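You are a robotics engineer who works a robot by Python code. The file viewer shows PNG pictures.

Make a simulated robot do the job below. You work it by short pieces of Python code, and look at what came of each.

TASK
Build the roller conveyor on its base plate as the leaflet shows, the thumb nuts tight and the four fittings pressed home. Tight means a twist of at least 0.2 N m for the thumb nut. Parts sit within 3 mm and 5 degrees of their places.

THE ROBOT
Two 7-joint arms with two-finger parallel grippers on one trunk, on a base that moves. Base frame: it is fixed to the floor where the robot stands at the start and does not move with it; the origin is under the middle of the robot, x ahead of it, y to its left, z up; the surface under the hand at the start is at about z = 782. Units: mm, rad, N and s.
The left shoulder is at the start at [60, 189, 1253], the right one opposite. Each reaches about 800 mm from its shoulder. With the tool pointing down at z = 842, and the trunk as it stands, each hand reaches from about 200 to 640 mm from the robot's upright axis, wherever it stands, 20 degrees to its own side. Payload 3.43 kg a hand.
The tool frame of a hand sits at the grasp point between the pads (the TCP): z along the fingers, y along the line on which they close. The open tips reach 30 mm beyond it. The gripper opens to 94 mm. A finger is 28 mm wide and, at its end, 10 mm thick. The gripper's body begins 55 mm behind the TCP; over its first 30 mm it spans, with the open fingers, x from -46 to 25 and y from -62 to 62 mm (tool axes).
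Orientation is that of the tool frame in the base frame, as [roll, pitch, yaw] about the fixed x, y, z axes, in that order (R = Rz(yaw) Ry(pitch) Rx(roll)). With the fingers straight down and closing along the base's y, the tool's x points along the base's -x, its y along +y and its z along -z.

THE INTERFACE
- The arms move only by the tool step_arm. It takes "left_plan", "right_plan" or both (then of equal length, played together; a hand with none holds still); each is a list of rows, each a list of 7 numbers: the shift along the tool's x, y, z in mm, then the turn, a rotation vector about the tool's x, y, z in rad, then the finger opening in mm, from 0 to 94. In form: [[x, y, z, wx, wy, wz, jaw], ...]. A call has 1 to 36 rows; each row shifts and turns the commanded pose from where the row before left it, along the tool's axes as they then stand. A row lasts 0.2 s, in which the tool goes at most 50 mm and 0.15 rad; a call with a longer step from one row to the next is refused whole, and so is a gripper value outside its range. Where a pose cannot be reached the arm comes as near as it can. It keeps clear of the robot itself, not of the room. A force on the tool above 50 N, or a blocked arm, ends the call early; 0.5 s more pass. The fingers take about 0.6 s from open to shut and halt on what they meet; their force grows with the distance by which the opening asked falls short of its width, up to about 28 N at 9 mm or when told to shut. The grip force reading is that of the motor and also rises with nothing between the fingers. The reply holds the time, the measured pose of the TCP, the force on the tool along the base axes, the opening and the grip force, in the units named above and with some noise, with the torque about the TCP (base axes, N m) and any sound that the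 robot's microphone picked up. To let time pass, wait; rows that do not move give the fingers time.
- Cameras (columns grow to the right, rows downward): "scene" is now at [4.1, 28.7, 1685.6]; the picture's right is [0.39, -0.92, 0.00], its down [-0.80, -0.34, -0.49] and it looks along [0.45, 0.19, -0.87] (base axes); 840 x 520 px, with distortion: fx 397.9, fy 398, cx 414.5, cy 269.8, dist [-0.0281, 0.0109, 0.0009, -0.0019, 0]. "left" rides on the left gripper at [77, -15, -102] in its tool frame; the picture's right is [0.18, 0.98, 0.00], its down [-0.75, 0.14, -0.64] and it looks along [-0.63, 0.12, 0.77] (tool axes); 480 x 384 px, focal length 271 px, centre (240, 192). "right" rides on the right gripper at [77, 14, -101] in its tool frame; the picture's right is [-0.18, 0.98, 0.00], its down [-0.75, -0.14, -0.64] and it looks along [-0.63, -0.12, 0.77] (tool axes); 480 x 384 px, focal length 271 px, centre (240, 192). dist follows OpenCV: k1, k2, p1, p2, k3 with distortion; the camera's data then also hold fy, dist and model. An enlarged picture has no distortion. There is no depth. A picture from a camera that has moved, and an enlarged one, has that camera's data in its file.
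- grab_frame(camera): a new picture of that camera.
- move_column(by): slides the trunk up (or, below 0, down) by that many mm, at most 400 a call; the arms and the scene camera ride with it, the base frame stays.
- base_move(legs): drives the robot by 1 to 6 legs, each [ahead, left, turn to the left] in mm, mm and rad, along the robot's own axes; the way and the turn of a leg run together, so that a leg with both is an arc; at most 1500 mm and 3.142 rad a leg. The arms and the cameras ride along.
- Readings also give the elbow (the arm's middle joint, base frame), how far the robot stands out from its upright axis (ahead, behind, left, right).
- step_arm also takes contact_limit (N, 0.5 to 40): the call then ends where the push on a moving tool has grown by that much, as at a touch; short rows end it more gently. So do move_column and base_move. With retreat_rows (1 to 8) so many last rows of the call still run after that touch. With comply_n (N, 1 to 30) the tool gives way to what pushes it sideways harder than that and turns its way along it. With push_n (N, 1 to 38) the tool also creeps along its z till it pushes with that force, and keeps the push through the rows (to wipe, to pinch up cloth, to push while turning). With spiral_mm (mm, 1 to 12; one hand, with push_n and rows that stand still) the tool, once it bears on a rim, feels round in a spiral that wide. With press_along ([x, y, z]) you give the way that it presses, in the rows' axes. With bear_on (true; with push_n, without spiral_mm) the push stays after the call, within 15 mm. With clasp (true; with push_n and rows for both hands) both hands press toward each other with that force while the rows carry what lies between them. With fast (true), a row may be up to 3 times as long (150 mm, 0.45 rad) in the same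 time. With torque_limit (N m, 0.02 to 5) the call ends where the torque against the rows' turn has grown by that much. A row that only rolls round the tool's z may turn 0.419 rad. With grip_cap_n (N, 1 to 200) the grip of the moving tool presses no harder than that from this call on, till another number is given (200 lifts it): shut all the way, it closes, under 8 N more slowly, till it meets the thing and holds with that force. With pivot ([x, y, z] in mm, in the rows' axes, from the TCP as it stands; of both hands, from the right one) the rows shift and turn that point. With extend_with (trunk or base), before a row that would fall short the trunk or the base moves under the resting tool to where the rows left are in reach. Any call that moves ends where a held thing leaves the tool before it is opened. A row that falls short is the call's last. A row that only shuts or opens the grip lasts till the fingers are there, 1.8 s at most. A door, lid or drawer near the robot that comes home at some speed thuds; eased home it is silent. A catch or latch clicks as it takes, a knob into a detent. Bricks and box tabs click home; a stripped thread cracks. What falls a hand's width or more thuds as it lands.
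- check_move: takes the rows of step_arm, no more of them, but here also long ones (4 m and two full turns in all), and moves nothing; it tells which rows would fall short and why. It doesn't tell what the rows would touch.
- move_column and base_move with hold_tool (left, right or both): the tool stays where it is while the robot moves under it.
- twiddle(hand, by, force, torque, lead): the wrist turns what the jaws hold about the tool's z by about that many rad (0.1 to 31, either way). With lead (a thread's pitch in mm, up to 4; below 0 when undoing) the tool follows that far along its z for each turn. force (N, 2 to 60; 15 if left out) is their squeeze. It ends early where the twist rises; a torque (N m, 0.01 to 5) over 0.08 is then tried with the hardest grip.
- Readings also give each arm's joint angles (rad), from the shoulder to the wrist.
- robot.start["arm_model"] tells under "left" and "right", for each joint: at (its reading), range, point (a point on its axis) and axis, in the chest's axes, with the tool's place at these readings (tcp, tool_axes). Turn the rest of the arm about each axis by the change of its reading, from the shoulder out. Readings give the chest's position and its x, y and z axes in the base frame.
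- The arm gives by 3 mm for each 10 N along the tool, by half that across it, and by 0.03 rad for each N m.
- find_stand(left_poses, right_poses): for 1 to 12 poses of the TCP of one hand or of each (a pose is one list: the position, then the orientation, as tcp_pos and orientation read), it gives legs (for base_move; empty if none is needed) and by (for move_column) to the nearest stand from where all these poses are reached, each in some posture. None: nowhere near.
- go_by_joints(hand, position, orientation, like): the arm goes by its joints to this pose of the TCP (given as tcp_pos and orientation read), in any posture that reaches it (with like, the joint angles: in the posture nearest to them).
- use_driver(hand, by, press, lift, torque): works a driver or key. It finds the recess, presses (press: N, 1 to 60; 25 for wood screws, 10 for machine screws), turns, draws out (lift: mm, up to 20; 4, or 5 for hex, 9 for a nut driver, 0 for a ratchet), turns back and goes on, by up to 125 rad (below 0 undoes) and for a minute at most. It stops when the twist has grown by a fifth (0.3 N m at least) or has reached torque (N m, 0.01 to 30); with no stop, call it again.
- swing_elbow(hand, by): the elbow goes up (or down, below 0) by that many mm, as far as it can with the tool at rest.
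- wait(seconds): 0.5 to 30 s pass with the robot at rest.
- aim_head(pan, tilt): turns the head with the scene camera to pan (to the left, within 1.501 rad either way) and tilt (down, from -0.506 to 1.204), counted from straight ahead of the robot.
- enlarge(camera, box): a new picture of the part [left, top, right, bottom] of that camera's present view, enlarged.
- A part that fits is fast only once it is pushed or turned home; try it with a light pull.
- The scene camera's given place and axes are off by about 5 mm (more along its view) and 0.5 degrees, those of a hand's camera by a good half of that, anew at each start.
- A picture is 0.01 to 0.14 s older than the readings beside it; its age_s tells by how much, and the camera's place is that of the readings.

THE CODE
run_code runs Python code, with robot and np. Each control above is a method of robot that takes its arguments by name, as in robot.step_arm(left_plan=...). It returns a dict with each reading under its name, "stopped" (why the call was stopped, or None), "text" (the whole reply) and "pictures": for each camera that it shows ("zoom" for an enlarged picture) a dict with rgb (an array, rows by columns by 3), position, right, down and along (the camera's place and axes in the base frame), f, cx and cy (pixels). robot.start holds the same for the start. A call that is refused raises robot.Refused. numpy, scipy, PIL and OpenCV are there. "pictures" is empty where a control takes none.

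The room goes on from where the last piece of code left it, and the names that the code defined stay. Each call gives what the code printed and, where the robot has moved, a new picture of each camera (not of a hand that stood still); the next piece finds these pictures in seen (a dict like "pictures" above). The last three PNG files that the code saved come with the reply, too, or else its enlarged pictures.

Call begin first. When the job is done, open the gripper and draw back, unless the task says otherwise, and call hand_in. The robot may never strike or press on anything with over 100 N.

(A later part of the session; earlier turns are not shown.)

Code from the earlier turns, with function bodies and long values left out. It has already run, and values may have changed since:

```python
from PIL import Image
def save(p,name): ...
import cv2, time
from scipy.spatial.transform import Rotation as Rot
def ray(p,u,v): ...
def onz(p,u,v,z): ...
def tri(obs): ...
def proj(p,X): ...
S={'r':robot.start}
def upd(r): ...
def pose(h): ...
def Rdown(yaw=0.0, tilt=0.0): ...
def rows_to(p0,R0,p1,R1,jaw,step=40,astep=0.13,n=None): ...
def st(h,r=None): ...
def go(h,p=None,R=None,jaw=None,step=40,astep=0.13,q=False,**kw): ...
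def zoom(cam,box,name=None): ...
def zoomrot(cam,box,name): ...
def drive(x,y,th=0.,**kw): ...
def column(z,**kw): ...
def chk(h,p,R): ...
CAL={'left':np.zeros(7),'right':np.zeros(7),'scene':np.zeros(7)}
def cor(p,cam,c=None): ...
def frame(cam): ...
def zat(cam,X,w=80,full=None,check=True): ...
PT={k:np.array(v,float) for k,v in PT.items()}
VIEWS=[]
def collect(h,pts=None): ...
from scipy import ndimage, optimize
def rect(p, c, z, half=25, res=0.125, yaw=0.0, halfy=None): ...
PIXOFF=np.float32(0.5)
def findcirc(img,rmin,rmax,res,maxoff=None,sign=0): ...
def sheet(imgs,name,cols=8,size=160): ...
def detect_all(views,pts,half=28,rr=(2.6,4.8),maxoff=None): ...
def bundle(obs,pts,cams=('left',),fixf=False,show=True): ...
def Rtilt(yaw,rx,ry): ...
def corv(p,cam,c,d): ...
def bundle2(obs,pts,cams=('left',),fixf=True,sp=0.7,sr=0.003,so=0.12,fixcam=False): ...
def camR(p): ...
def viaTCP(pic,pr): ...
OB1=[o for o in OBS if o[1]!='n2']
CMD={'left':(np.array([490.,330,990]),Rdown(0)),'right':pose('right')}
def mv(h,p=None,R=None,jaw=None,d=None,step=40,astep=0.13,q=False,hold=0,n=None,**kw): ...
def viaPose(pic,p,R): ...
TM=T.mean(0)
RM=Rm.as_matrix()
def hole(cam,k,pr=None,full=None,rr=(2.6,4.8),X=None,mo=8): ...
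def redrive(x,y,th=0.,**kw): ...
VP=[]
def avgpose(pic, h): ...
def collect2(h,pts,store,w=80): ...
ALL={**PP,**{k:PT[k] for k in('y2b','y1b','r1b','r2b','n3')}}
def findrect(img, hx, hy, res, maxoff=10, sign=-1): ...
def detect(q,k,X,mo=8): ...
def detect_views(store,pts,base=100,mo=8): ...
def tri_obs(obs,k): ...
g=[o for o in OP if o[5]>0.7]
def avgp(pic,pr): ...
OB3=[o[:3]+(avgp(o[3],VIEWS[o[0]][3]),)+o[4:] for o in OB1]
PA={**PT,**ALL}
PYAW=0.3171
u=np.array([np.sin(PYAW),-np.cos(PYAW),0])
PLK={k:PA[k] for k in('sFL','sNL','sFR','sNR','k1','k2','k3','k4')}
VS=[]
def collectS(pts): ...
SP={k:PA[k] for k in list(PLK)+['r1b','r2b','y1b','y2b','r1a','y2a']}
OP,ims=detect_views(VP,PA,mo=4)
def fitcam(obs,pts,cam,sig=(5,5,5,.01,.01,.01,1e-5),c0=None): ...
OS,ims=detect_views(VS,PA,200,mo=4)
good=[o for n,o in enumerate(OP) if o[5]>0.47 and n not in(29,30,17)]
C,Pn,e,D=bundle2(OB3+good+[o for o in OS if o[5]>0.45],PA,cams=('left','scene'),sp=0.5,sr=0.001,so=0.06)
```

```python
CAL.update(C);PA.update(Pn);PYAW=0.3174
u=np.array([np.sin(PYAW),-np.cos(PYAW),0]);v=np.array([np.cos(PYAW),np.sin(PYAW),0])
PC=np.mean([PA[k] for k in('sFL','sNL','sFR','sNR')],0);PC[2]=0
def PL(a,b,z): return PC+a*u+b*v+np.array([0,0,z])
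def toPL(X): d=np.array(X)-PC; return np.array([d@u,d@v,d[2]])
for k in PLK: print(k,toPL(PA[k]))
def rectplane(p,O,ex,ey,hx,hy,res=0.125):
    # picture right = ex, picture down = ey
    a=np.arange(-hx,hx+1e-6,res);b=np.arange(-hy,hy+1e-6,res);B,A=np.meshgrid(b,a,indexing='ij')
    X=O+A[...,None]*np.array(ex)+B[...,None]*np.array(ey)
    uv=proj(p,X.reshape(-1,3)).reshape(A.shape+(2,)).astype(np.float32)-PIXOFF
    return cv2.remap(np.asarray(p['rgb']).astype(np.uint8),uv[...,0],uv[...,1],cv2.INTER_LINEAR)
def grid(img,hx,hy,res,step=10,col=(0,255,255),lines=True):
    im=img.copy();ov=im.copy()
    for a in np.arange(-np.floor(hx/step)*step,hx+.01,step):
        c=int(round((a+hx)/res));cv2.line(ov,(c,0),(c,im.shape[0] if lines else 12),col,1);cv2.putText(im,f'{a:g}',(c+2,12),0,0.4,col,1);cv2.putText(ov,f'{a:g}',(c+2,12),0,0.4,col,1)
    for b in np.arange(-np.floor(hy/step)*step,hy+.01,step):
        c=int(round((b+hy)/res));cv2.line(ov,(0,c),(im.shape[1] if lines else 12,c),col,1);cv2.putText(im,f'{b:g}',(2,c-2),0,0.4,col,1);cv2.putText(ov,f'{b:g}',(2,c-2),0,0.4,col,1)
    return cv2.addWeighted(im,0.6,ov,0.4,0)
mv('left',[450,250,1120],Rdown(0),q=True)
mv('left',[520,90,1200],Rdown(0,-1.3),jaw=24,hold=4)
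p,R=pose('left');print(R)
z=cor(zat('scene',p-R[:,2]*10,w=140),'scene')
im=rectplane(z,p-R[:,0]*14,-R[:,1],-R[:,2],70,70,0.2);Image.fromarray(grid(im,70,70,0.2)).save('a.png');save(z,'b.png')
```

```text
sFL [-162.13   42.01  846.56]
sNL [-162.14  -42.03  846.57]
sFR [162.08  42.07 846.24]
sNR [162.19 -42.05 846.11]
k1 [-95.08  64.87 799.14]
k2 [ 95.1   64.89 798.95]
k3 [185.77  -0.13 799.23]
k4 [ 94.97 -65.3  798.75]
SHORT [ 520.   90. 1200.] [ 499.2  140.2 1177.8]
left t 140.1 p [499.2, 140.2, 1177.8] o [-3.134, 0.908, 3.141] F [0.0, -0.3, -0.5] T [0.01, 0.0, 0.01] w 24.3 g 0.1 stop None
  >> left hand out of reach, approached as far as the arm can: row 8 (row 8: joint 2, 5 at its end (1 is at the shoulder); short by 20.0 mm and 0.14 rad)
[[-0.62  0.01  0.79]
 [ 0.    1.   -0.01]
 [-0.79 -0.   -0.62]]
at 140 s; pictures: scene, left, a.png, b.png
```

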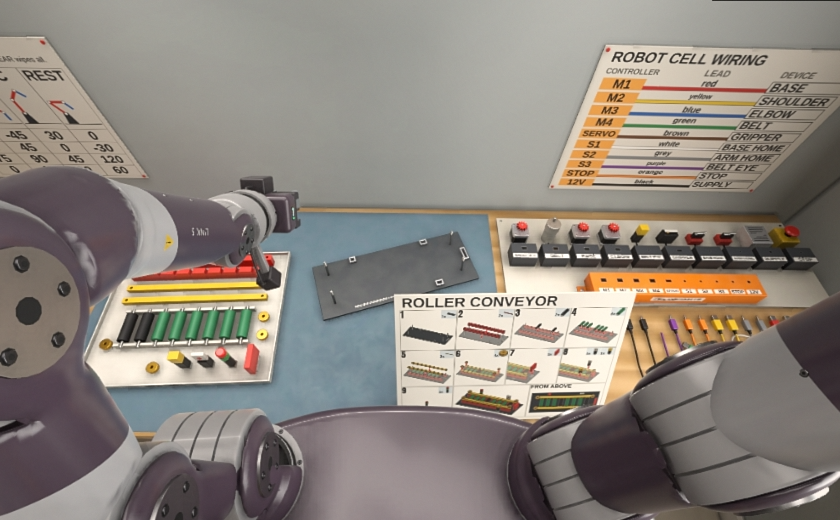

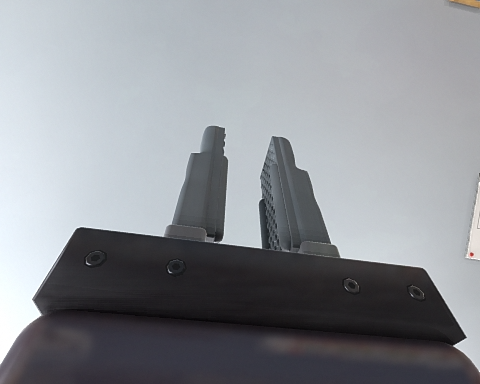

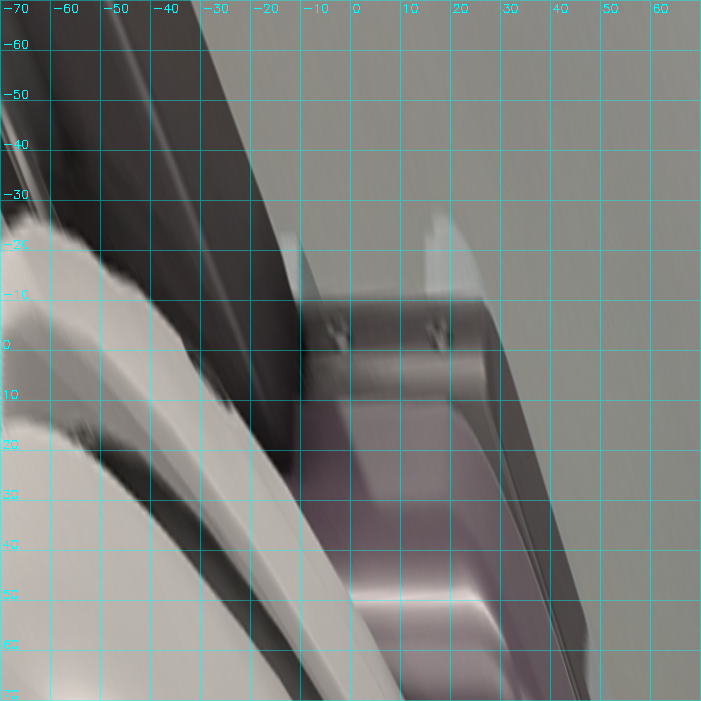

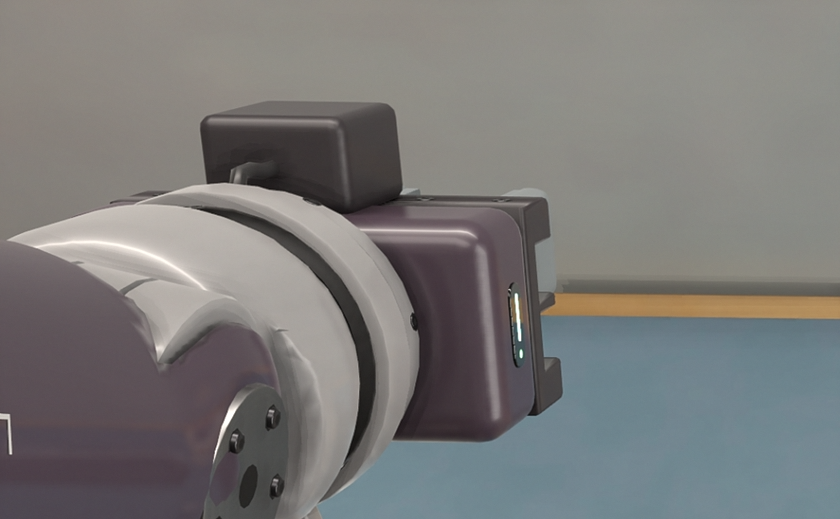

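```python
def toolcam(pic): return cor(viaPose(pic,np.zeros(3),np.eye(3)),'left')
z=toolcam(zoom('left',[160,110,350,262]))
print(z['position'],z['along'])
im=rectplane(z,np.array([14.,0,0]),[0,1,0],[0,0,-1],45,45,0.1);Image.fromarray(grid(im,45,45,0.1,5)).save('a.png');save(z,'b.png')
print(S['r']['left_joint angles'])
```

```text
[  79.67  -16.7  -101.92] [-0.63  0.12  0.77]
[0.068, -0.332, 0.562, 2.25, 2.869, 0.251, -2.923]
at 140 s; pictures: a.png, b.png
```

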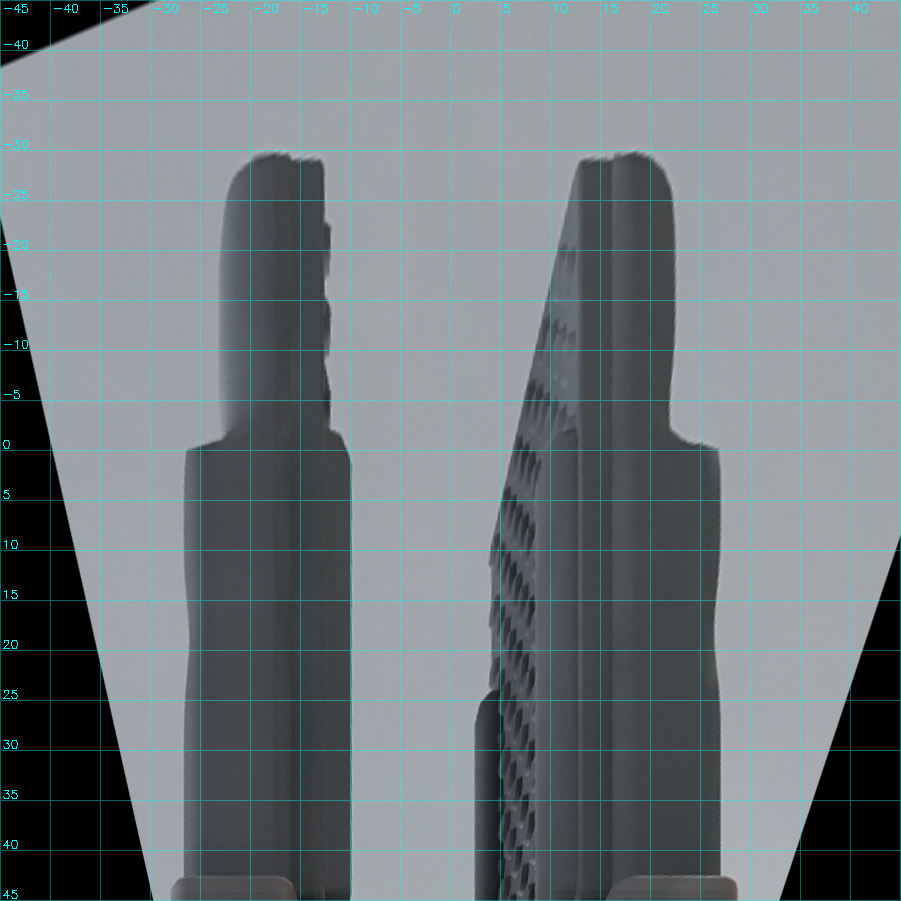

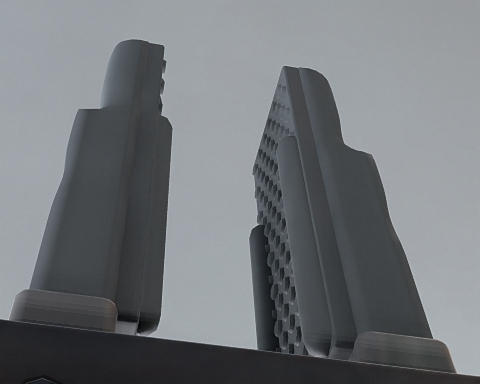

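```python
def eul(R): return [float(a) for a in Rot.from_matrix(R).as_euler('xyz')]
def gj(h,p,R,like):
    r=upd(robot.go_by_joints(hand=h,position=[float(a) for a in p],orientation=eul(R),like=like));CMD[h]=(np.array(p,float),R);st(h);print(r[h+'_joint angles']);return r
mv('left',[520,180,1150],Rdown(0,-0.6),q=True)
gj('left',[500,250,1080],Rdown(0),[0.3,0.3,0.5,1.7,0,0.64,-0.3])
redrive(68,190)
TYAW=0.0529
def est(h):
    f=frame(h);q=avgpose(f,h);R=camR(q)@RM.T;return q['position']-R@TM,R
def fine(h,p,R,tol=0.8,atol=0.002,it=3,**kw):
    p=np.array(p,float)
    mv(h,p,R,q=True,hold=2,**kw)
    for i in range(it):
        pe,Re=est(h);da=Rot.from_matrix(R@Re.T).as_rotvec()
        if np.linalg.norm(pe-p)<tol*1.5 and np.linalg.norm(da)<atol*1.3: break
        k=0.8
        CMD[h]=(p+k*(pe-p),Rot.from_rotvec(-k*da).as_matrix()@R);mv(h,p,R,q=True,hold=2)
    else: pe,Re=est(h);da=Rot.from_matrix(R@Re.T).as_rotvec()
    print('fine err',pe-p,-da*1000,'j',S['r'][h+'_joint angles'])
c=(PA['r2a']+PA['r2b'])/2
mv('left',[c[0],c[1],950],Rdown(TYAW-np.pi/2),jaw=26)
fine('left',[c[0],c[1],858],Rdown(TYAW-np.pi/2))
```

```text
left t 143.1 p [500.6, 249.6, 1082.6] o [3.141, 0.0, -3.141] F [1.3, 1.1, 0.0] T [-0.05, 0.1, -0.03] w 24.3 g 0.2 stop None
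[0.312, 0.738, -0.473, 2.11, -0.002, 0.768, -0.319]
base [68.1, 186.1, 0.003] None chest [66.5, 185.5, 1196.5] t 145.1
left t 148.5 p [602.4, 460.6, 949.8] o [-3.137, 0.001, 1.622] F [0.4, -0.1, 0.6] T [-0.03, 0.02, 0.01] w 26.0 g 0.0 stop None
fine err [-0.02  0.4  -0.17] [ 0.23 -1.18 -0.99] j [0.173, 1.356, -0.288, 1.527, 0.002, 0.543, -1.696]
at 150 s; pictures: scene, right, left
```

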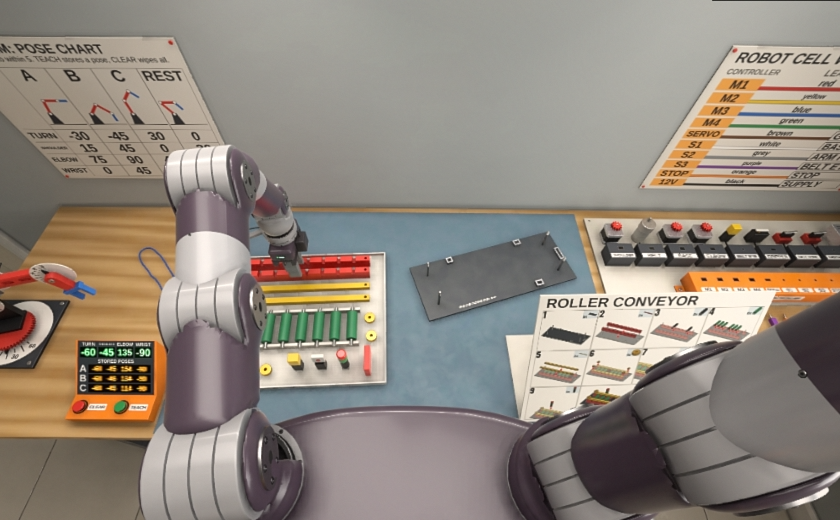

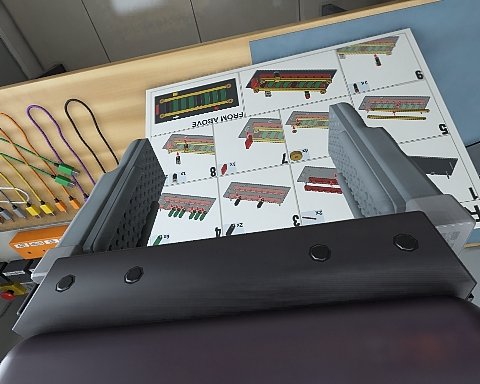

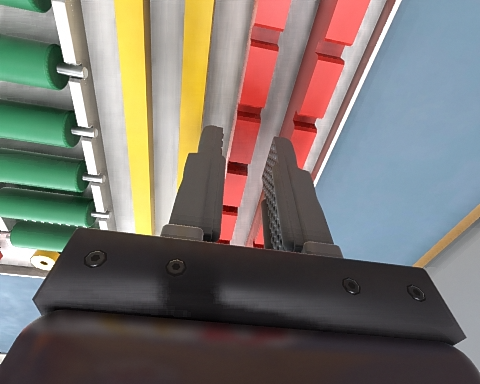

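```python
def toolview(zt,name=None,x0=25,hx=45,hy=30,res=0.1,box=None):
    # picture: up = tool +x, right = tool +y
    f=toolcam(frame('left'))
    if box is None:
        cs=np.array([[x0+a*hx,b*hy,zt] for a in(-1,1) for b in(-1,1)],float);uv=proj(f,cs)
        box=[max(0,uv[:,0].min()),max(0,uv[:,1].min()),min(480,uv[:,0].max()),min(384,uv[:,1].max())]
    z=toolcam(zoom('left',box))
    im=rectplane(z,np.array([x0,0,zt],float),[0,1,0],[-1,0,0],hy,hx,res)
    if name: Image.fromarray(grid(im,hy,hx,res,5)).save(name)
    return im
toolview(42.6,'a.png',x0=20)
r=mv('left',[c[0],c[1],825.5],contact_limit=6,step=10)
if not r['stopped']:
    r=mv('left',jaw=0,hold=3)
    toolview(10.1,'b.png',x0=20)
```

```text
left t 152.2 p [601.8, 460.1, 825.2] o [3.14, 0.0, 1.622] F [0.1, 0.7, 1.0] T [-0.01, 0.02, 0.02] w 26.0 g 0.0 stop None
left t 153.3 p [601.7, 459.9, 825.2] o [3.14, 0.0, 1.622] F [-0.6, 0.3, 1.1] T [0.01, -0.01, 0.01] w 13.5 g 27.9 stop None
at 153 s; pictures: scene, left, a.png, b.png
```

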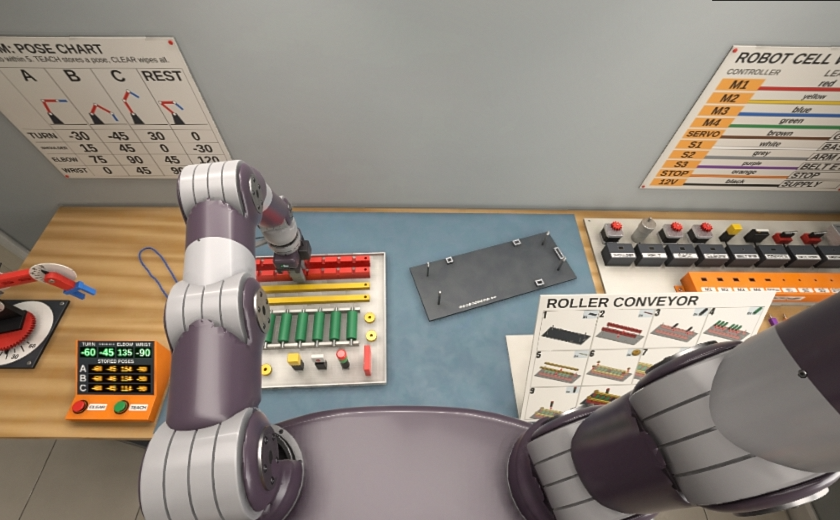

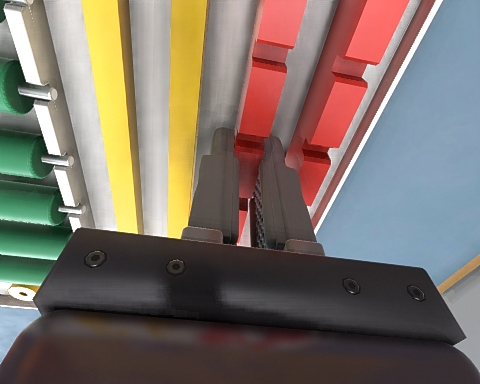

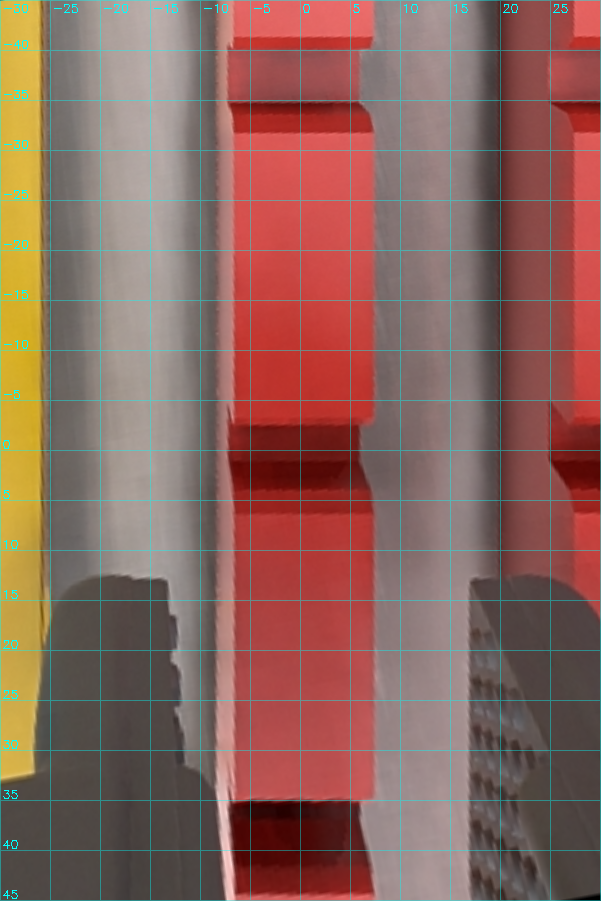

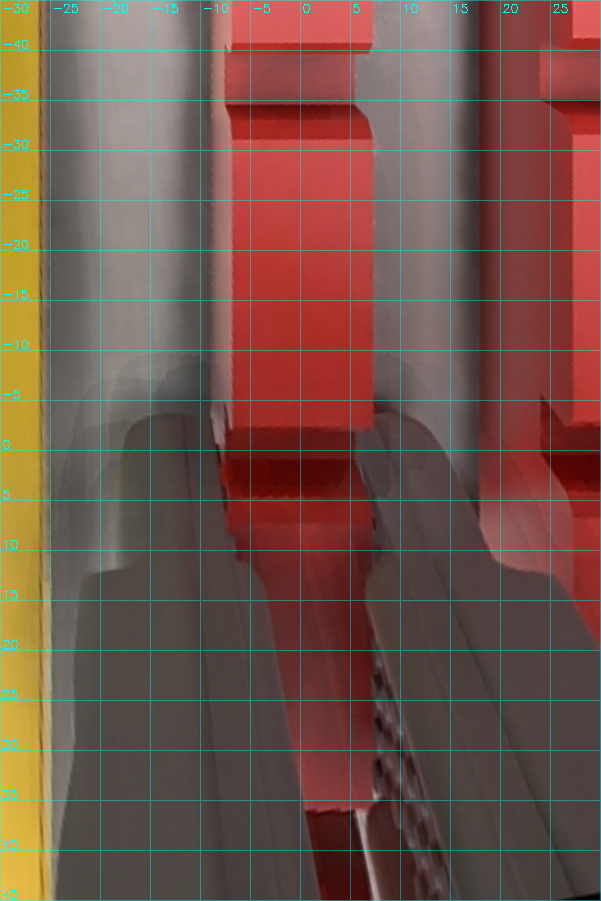

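```python
mv('left',d=[0,0,25],step=8,q=True)
mv('left',[540,330,940],step=25,hold=3)
r=upd(robot.wait(seconds=0.6));st('left')
def scene_hole(X,rr=(3.2,3.9),mo=6,full=None,ims=None,cam='scene'):
    z=zat(cam,X,w=140 if cam=='scene' else 80,full=full)
    if z is None: return None
    q=cor(z,cam);img,back=rect(q,X,X[2],14,yaw=PYAW);s,j,i,r_=findcirc(img,*rr,0.125,mo)
    if ims is not None:
        im=img.copy();cv2.circle(im,(int(j),int(i)),int(r_),(0,255,255),1);ims.append(im)
    Y=back(j,i);return Y,s,(0,'h',cam,z,proj(q,Y))
def held_holes(zt,x0=0.):
    pe,Re=est('left');ims=[];out=[]
    for sx in(162.1,-162.1):
        X=pe+Re@np.array([x0+sx,0,zt]);Y,s,o=scene_hole(X,ims=ims);out.append(Y);print('hole',Y,round(s,2),'in tool',Re.T@(Y-pe))
    sheet(ims,'a.png',cols=2,size=224);return out
held_holes(10.1)
toolview(10.1,'b.png',x0=20);
```

```text
left t 156.5 p [541.5, 330.2, 937.2] o [3.14, 0.0, 1.62] F [0.5, 0.0, -1.5] T [0.0, 0.02, 0.02] w 13.5 g 28.4 stop None
left t 157.1 p [541.4, 330.1, 937.2] o [3.14, 0.0, 1.62] F [-0.6, 0.1, -1.1] T [0.02, 0.02, -0.03] w 13.5 g 28.2 stop None
hole [537.08 492.37 927.59] 0.11 in tool [162.29   4.84  10.1 ]
hole [549.74 167.67 927.76] 0.86 in tool [-162.64    1.07   10.1 ]
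at 157 s; pictures: scene, left, a.png, b.png
```

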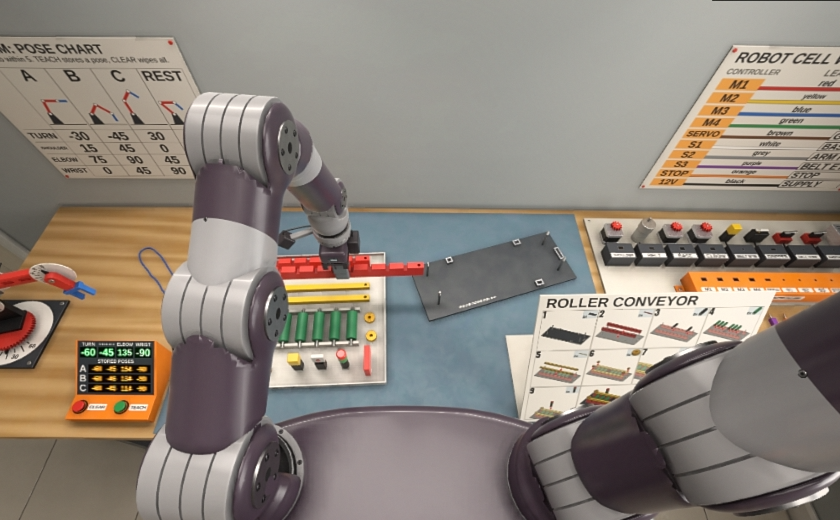

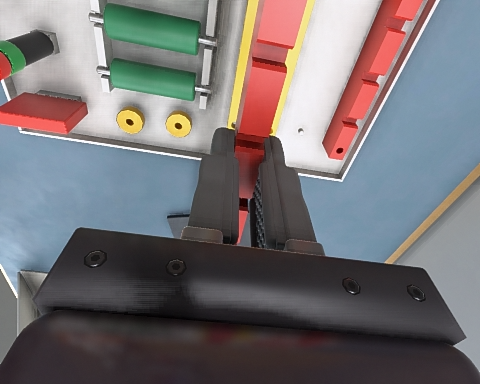

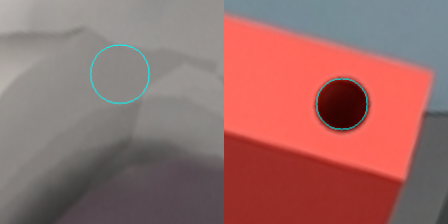

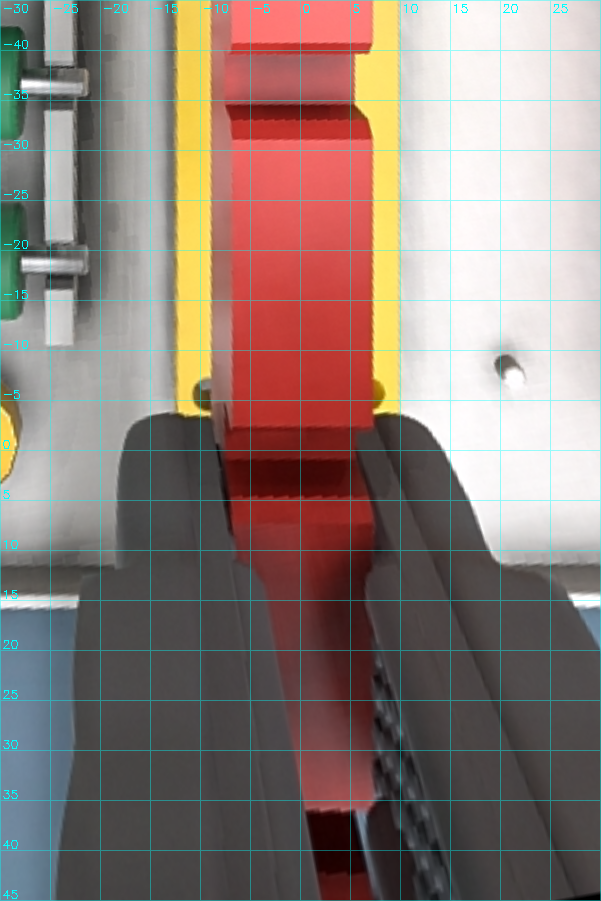

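```python
def scene_fix(keys,show=True):
    # head camera pose for this moment, from known points
    full=frame('scene');obs=[]
    for k in keys:
        z=zat('scene',PA[k],w=140,full=full)
        if z is None: continue
        q=cor(z,'scene');X,s,r_,im=detect(q,k,PA[k],4)
        if s>0.48: obs.append((0,k,'scene',z,proj(q,X)))
    c,e=fitcam(obs,PA,'scene',sig=(1,1,1,.0015,.0015,.0015,1e-6),c0=CS0)
    CAL['scene']=c
    if show: print('fix',[o[1] for o in obs],np.abs(e).max().round(2),(c-CS0)[:3],(c-CS0)[3:6]*1000)
CS0=CAL['scene'].copy()
mv('left',[600,330,950],step=25,q=True)
redrive(68,-130)
mv('left',PL(0,42,930),Rdown(PYAW-np.pi/2),step=20,astep=0.08)
scene_fix(['sFR','sNR','sNL','k2','k3','k4','r1b','y1b','y2b'])
held_holes(10.1)
print(S['r']['left_joint angles'])
```

```text
base [62.6, -127.3, -0.011] None chest [67.3, -131.0, 1196.4] t 160.8
left t 162.0 p [660.5, -9.0, 928.5] o [-3.141, -0.001, 1.891] F [-0.3, 1.0, -1.2] T [0.0, 0.0, -0.03] w 13.5 g 28.3 stop None
fix ['sFR', 'sNR', 'k2', 'k3', 'k4'] 2.38 [ 0.18  0.22 -0.33] [ 0.36  0.08 -1.93]
hole [612.61 141.09 918.6 ] 0.13 in tool [157.15   3.11  10.09]
hole [ 711.81 -164.13  918.27] 0.84 in tool [-163.78    0.93   10.1 ]
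[-0.122, 1.335, -0.304, 1.251, -0.002, 0.857, -1.121]
at 162 s; pictures: scene, right, left, a.png
```

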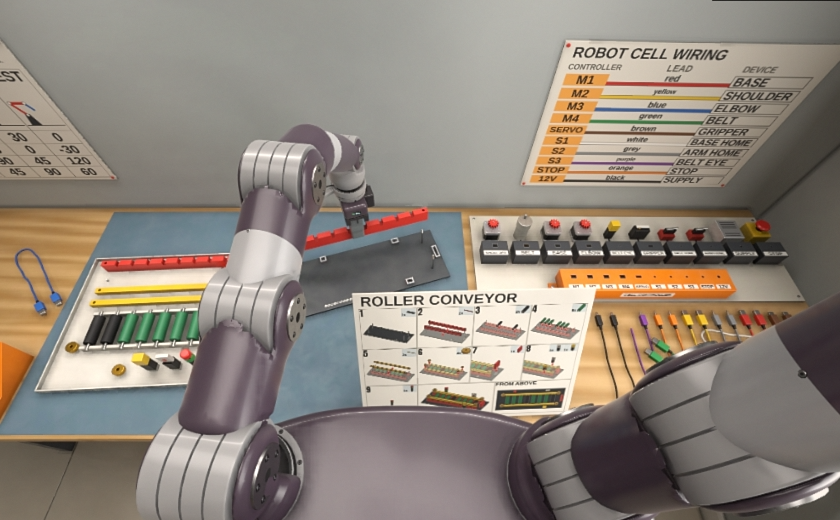

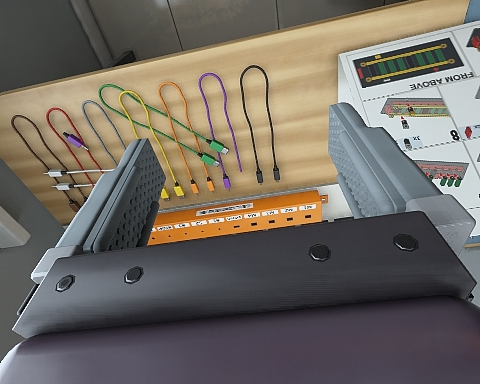

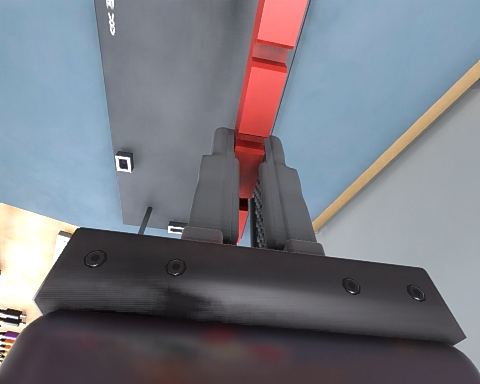

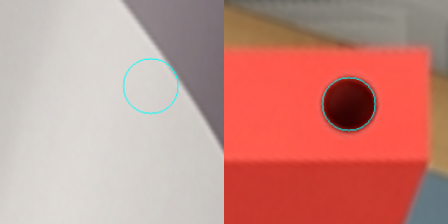

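```python
def scene_fix(keys,show=True,name=None,thr=0.48):
    CAL['scene']=CS0.copy()
    full=frame('scene');obs=[];ims=[]
    for k in keys:
        z=zat('scene',PA[k],w=140,full=full)
        if z is None: continue
        q=cor(z,'scene');X,s,r_,im=detect(q,k,PA[k],4);ims.append(im)
        if s>thr: obs.append((0,k,'scene',z,proj(q,X)))
    while obs:
        c,e=fitcam(obs,PA,'scene',sig=(1,1,1,.0015,.0015,.0015,1e-6),c0=CS0);m=np.abs(e).max(1)
        if m.max()<0.45: break
        print('drop',obs[m.argmax()][1],m.max().round(2));obs.pop(m.argmax())
    if obs: CAL['scene']=c
    if name: sheet(ims,name)
    if show and obs: print('fix',[o[1] for o in obs],np.abs(e).max().round(2),(c-CS0)[:3],(c-CS0)[3:6]*1000)
scene_fix(['sFR','sNR','k2','k3','k4','r1a','y1a','y2a'],name='b.png')
hh=held_holes(10.1);print(toPL(hh[1]))
z=cor(zat('scene',PL(85,42,918.3),w=140),'scene')
im,_=rect(z,PL(90,42,0),918.3,20,res=0.15,yaw=PYAW,halfy=90);Image.fromarray(grid(im,90,20,0.15,10,lines=False)).save('c.png')
```

```text
drop sFR 2.41
fix ['sNR', 'k2', 'k3', 'k4', 'r1a', 'y1a', 'y2a'] 0.26 [0.38 0.17 0.21] [ 0.28 -0.07 -0.09]
hole [612.59 140.72 918.6 ] 0.1 in tool [156.81   2.97  10.09]
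hole [ 711.63 -164.38  918.27] 0.84 in tool [-163.96    0.67   10.1 ]
[163.07  42.18 918.27]
at 162 s; pictures: b.png, a.png, c.png
```

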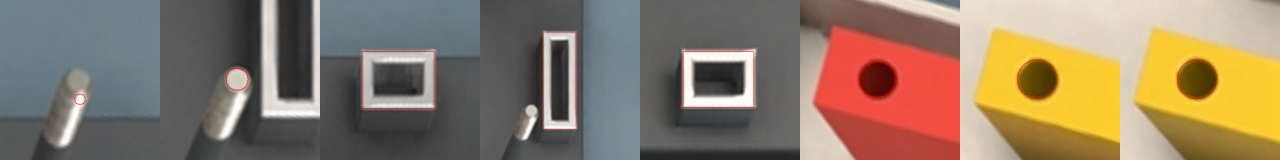

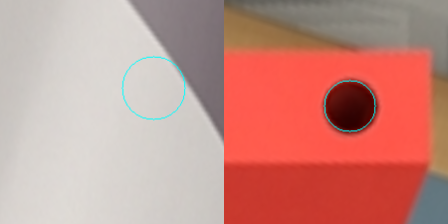

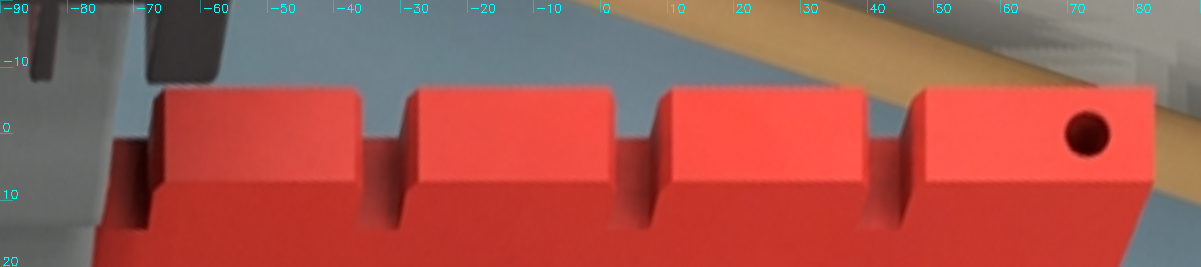

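```python
def locate(h,keys,sp=0.55,sr=0.0009,ims=None,thr=0.5,mo=4,show=True):
    full=frame(h);obs=[]
    for k in keys:
        z=zat(h,PA[k],full=full,check=False)
        if z is None: continue
        z=avgpose(z,h);q=cor(z,h);X,s,r_,im=detect(q,k,PA[k],mo)
        if ims is not None: cv2.putText(im,f'{k} {s:.2f}',(4,24),0,0.9,(0,255,0),2);ims.append(im)
        if s>thr: obs.append((k,z,proj(q,X)))
    pe,Re=est(h);d=np.zeros(6)
    while obs:
        def res(d):
            Rd=Rot.from_rotvec(d[3:]).as_matrix();out=[]
            for k,z,uv in obs:
                q=cor(viaPose(z,pe+d[:3],Rd@Re),h);out.append((proj(q,PA[k])-uv)/q['f']*np.linalg.norm(PA[k]-q['position'])/0.12)
            return np.concatenate(out+[d/np.array([sp]*3+[sr]*3)])
        s=optimize.least_squares(res,np.zeros(6),x_scale=[1,1,1,.001,.001,.001],loss='soft_l1',f_scale=2);d=s.x;m=np.abs(s.fun[:-6].reshape(-1,2)*0.12).max(1)
        if m.max()<0.5: break
        obs.pop(m.argmax());d=np.zeros(6)
    if show: print('locate',[o[0] for o in obs],d[:3],d[3:]*1000)
    return pe+d[:3],Rot.from_rotvec(d[3:]).as_matrix()@Re
def barcheck(zt,x0,keys=('k4','k3','k1','sNR','sNL'),skeys=('sNR','k2','k3','k4','r1a','y1a','y2a'),rr=(3.2,3.9)):
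    ims=[];pe,Re=locate('left',keys,ims=ims)
    scene_fix(skeys)
    E=[toPL(pe+Re@np.array([x0+sx,0.1,zt])) for sx in(162.1,-162.1)]
    Y,s,o=scene_hole(pe+Re@np.array([x0-162.1,0,zt]),ims=ims,rr=rr)
    print('tcp',toPL(pe),'ends by hand',E[0],E[1],'right hole by head',toPL(Y),round(s,2));sheet(ims,'a.png');return pe,Re,E,toPL(Y)
mv('left',PL(-0.9,42,889),step=10,hold=2)
pe,Re,E,Y=barcheck(9.5,-1.0)
z=zat('scene',PL(162,42,850),w=140);save(z,'b.png')
```

```text
left t 163.5 p [658.9, -8.5, 888.6] o [-3.14, -0.001, 1.892] F [0.7, -0.3, -0.9] T [-0.03, -0.01, 0.0] w 13.5 g 28.2 stop None
locate ['k4'] [ 0.21  0.72 -0.81] [ 0.37 -0.17 -0.05]
drop k2 0.45
fix ['sNR', 'k3', 'k4', 'r1a', 'y1a', 'y2a'] 0.31 [0.49 0.24 0.22] [ 0.25 -0.21 -0.04]
tcp [ -2.12  40.96 887.78] ends by hand [-163.23   40.44  878.51] [160.96  41.69 878.04] right hole by head [161.53  41.32 878.04] 0.84
at 164 s; pictures: scene, left, a.png, b.png
```

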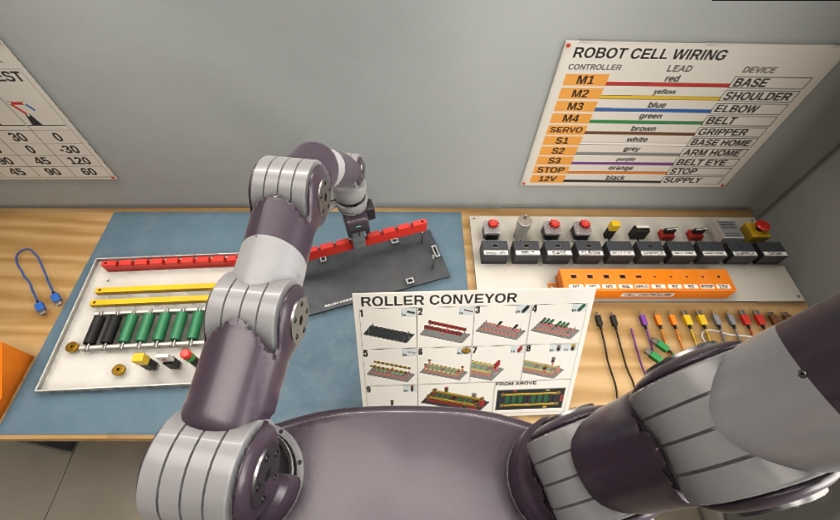

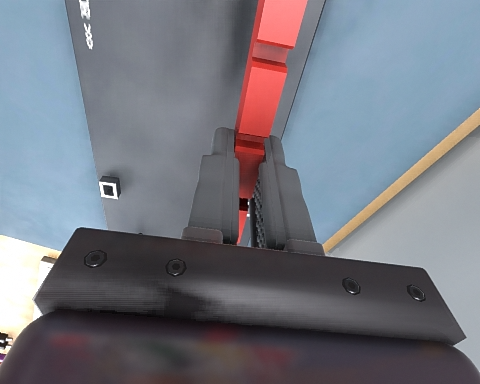

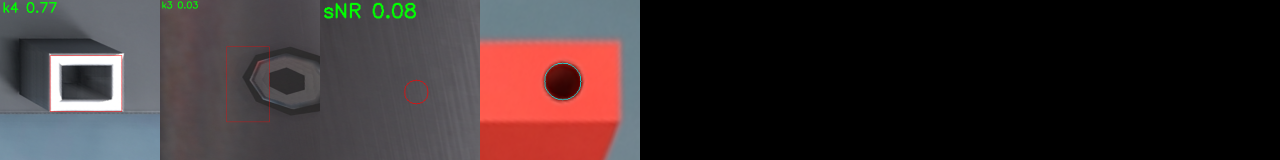

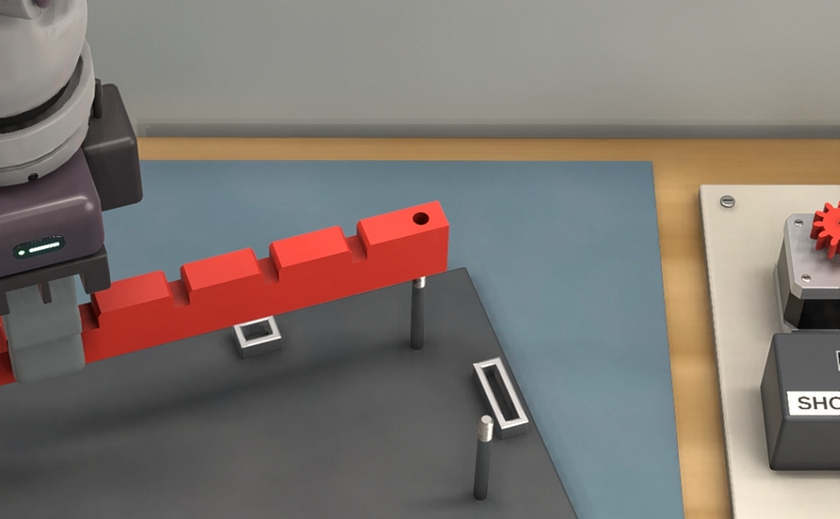

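```python
def nudge(h,du=0,dv=0,dz=0,dyaw=0,**kw):
    p,R=CMD[h];return mv(h,p+du*u+dv*v+np.array([0,0,dz]),Rot.from_euler('z',dyaw).as_matrix()@R,**{'q':True,'hold':2,**kw})
nudge('left',0.8,1.0,0,-0.0036)
pe,Re,E,Y=barcheck(9.5,-1.3)
```

```text
locate ['k4'] [-0.88  0.4  -0.27] [ 0.18  0.11 -0.31]
fix ['sNR', 'k2', 'k3', 'k4', 'r1a', 'y1a', 'y2a'] 0.24 [0.31 0.45 0.08] [ 0.47 -0.1  -0.11]
tcp [ -0.9   41.68 888.42] ends by hand [-161.72   42.79  879.31] [162.48  40.75 878.54] right hole by head [162.59  40.85 878.54] 0.84
at 164 s; pictures: scene, a.png
```

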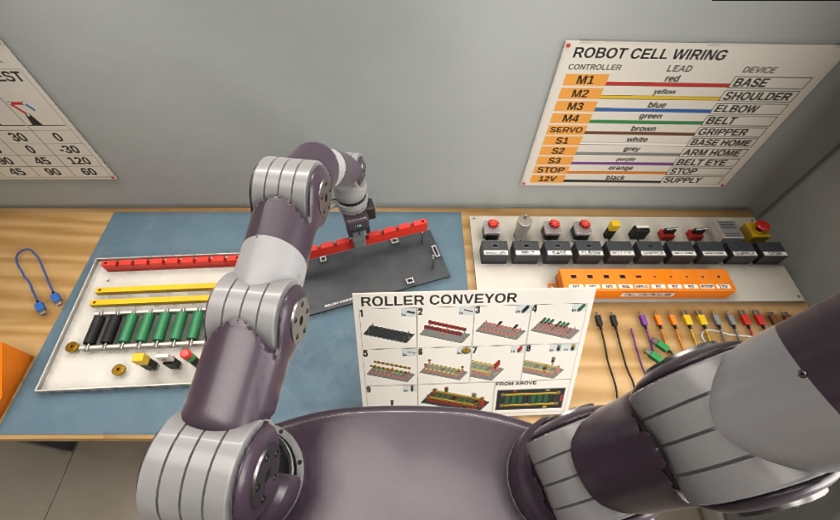

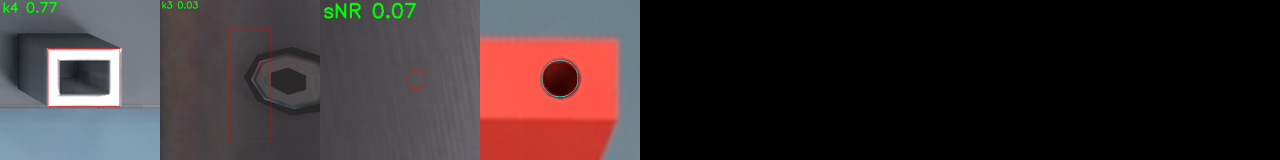

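```python
def quick(zt=9.5,x0=-1.3,keys=('k4',)):
    pe,Re=locate('left',keys,show=False)
    E=[toPL(pe+Re@np.array([x0+sx,0.1,zt])) for sx in(162.1,-162.1)]
    return pe,Re,E
for dz,dy in [(0,0),(1,0),(-1,0),(0,0.002),(0,0.002),(0,0.002),(0,0),(0,-0.002),(0,-0.002)]:
    nudge('left',0,0,dz,dy);pe,Re,E=quick()
    print(dz,dy,E[0],E[1],'yaw',round((E[1][1]-E[0][1])/0.324,1),S['r']['left_joint angles'])
```

```text
0 0 [-161.72   42.93  879.33] [162.47  40.95 878.56] yaw -6.1 [-0.122, 1.422, -0.276, 1.176, -0.002, 0.819, -1.131]
1 0 [-162.32   43.33  880.14] [161.88  41.19 879.45] yaw -6.6 [-0.12, 1.421, -0.276, 1.178, -0.002, 0.819, -1.131]
-1 0 [-162.19   43.05  878.4 ] [162.    41.21 877.67] yaw -5.7 [-0.12, 1.424, -0.276, 1.175, -0.002, 0.817, -1.133]
0 0.002 [-161.05   43.75  879.21] [163.15  41.55 878.5 ] yaw -6.8 [-0.122, 1.426, -0.278, 1.168, -0.002, 0.824, -1.131]
0 0.002 [-161.23   44.03  878.75] [162.96  41.84 878.05] yaw -6.8 [-0.12, 1.428, -0.276, 1.168, -0.002, 0.824, -1.131]
0 0.002 [-161.67   42.6   879.24] [162.53  43.49 878.1 ] yaw 2.8 [-0.12, 1.426, -0.276, 1.166, -0.003, 0.827, -1.122]
0 0 [-161.59   42.63  879.24] [162.6   43.5  878.11] yaw 2.7 [-0.12, 1.428, -0.276, 1.166, -0.003, 0.827, -1.122]
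0 -0.002 [-161.59   42.7   879.17] [162.61  43.56 878.03] yaw 2.7 [-0.12, 1.428, -0.276, 1.166, -0.003, 0.827, -1.122]
0 -0.002 [-161.12   42.54  879.5 ] [163.07  43.36 878.23] yaw 2.5 [-0.122, 1.428, -0.276, 1.164, -0.003, 0.827, -1.121]
at 171 s; pictures: scene, 527_zoom.png, 531_zoom.png, 535_zoom.png
```

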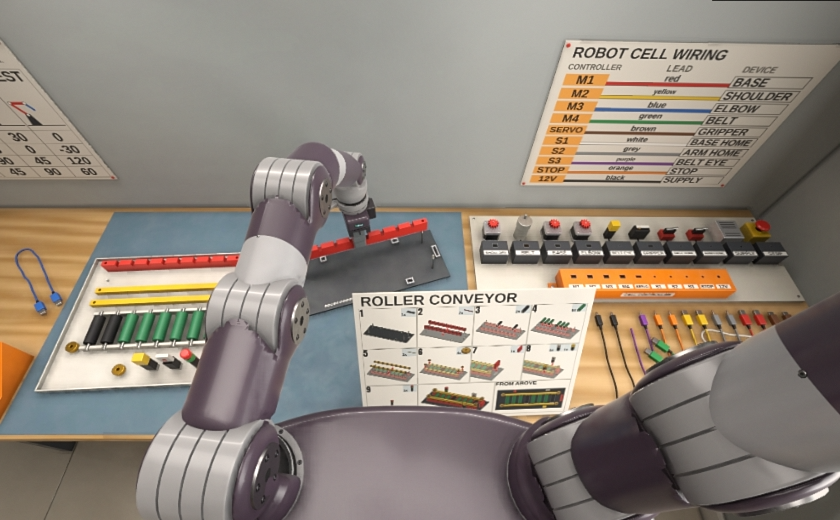

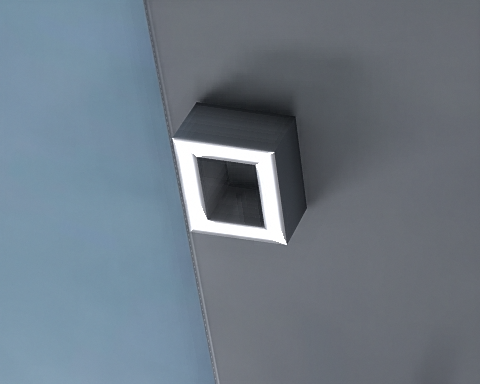

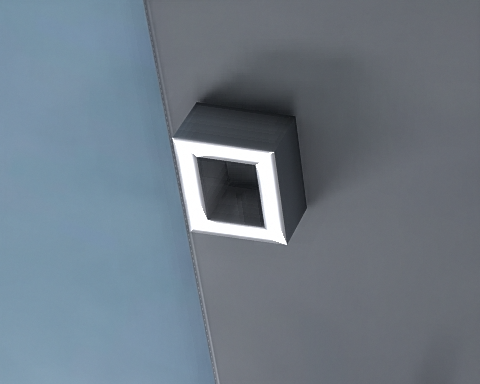

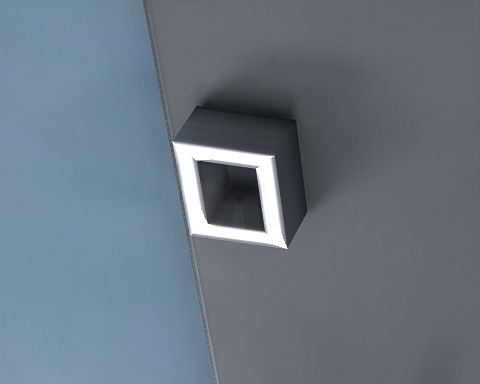

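```python
nudge('left',-0.8,-0.9,0,0.001);pe,Re,E=quick();print(E)
if max(abs(E[0][1]-42),abs(E[1][1]-42),abs(E[0][0]+162.1))<0.9:
    r=mv('left',d=[0,0,-12],step=2,contact_limit=4,hold=1)
    pe,Re,E=quick();print(toPL(pe),E)
    z=zat('scene',PL(162,42,850),w=140);save(z,'b.png')
```

```text
[array([-162.25,   41.14,  879.34]), array([161.94,  42.2 , 878.06])]
left t 172.9 p [661.4, -8.1, 875.7] o [-3.139, -0.003, 1.891] F [-0.1, -0.4, -1.2] T [-0.01, -0.02, 0.0] w 13.5 g 28.2 stop None
[ -1.64  41.79 875.97] [array([-162.47,   41.42,  867.06]), array([161.73,  42.33, 865.87])]
at 173 s; pictures: scene, left, b.png
```

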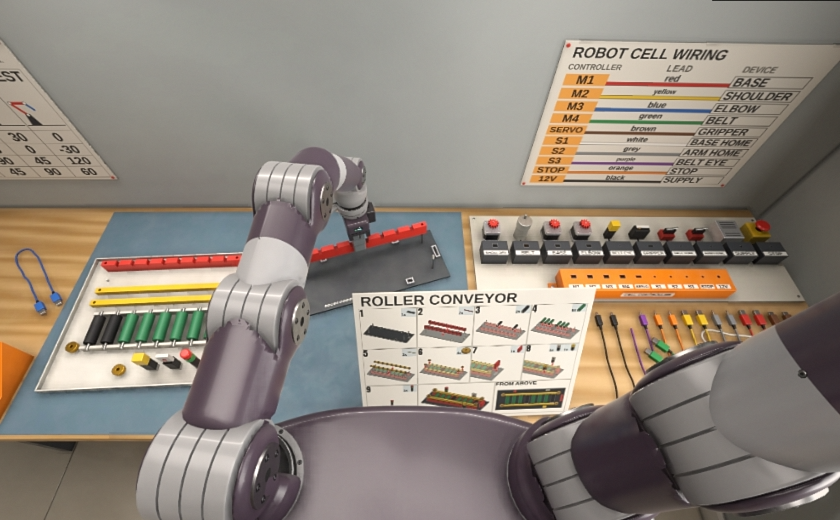

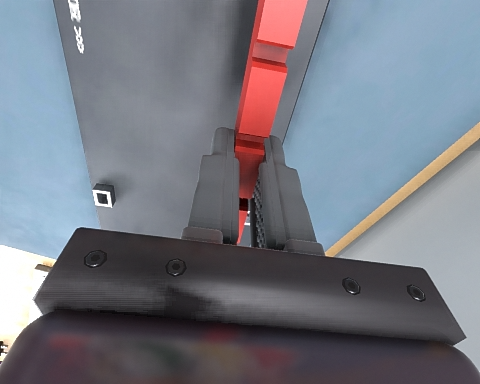

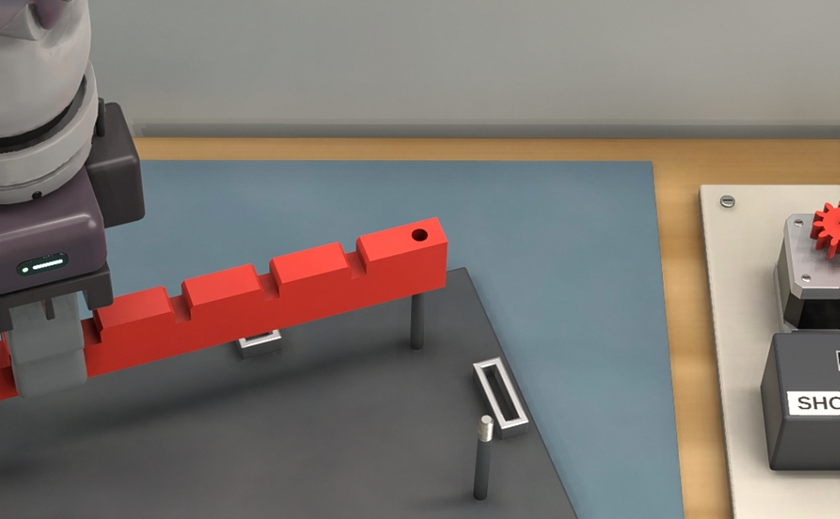

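```python
r=mv('left',d=[0,0,-42],step=5,contact_limit=6,hold=1)
if not r['stopped']: r=mv('left',d=[0,0,-12],step=1.5,contact_limit=6,hold=1)
r=upd(robot.wait(seconds=0.6));st('left');print(est('left')[0])
z=zat('scene',PL(162,42,810),w=140);save(z,'b.png')
```

```text
left t 175.3 p [660.6, -8.1, 833.8] o [3.14, 0.003, 1.886] F [3.5, 3.0, -1.5] T [0.06, -0.1, -0.02] w 13.5 g 28.3 stop None
left t 177.0 p [660.6, -8.7, 829.5] o [-3.138, -0.001, 1.886] F [0.0, 0.9, 0.8] T [0.39, 0.09, 0.06] w 13.5 g 27.8 stop stopped in row 6 (left hand): the force on the tool changed by as much as was asked; the commanded pose now lies on the row's line, as far along as the tool got
  >> stopped in row 6 (left hand): the force on the tool changed by as much as was asked; the commanded pose now lies on the row's line, as far along as the tool got
left t 177.6 p [660.6, -8.6, 829.5] o [-3.138, 0.001, 1.886] F [0.5, 0.4, -1.9] T [0.02, -0.02, 0.12] w 13.5 g 28.3 stop None
[659.75  -8.66 829.74]
at 178 s; pictures: scene, left, b.png
```

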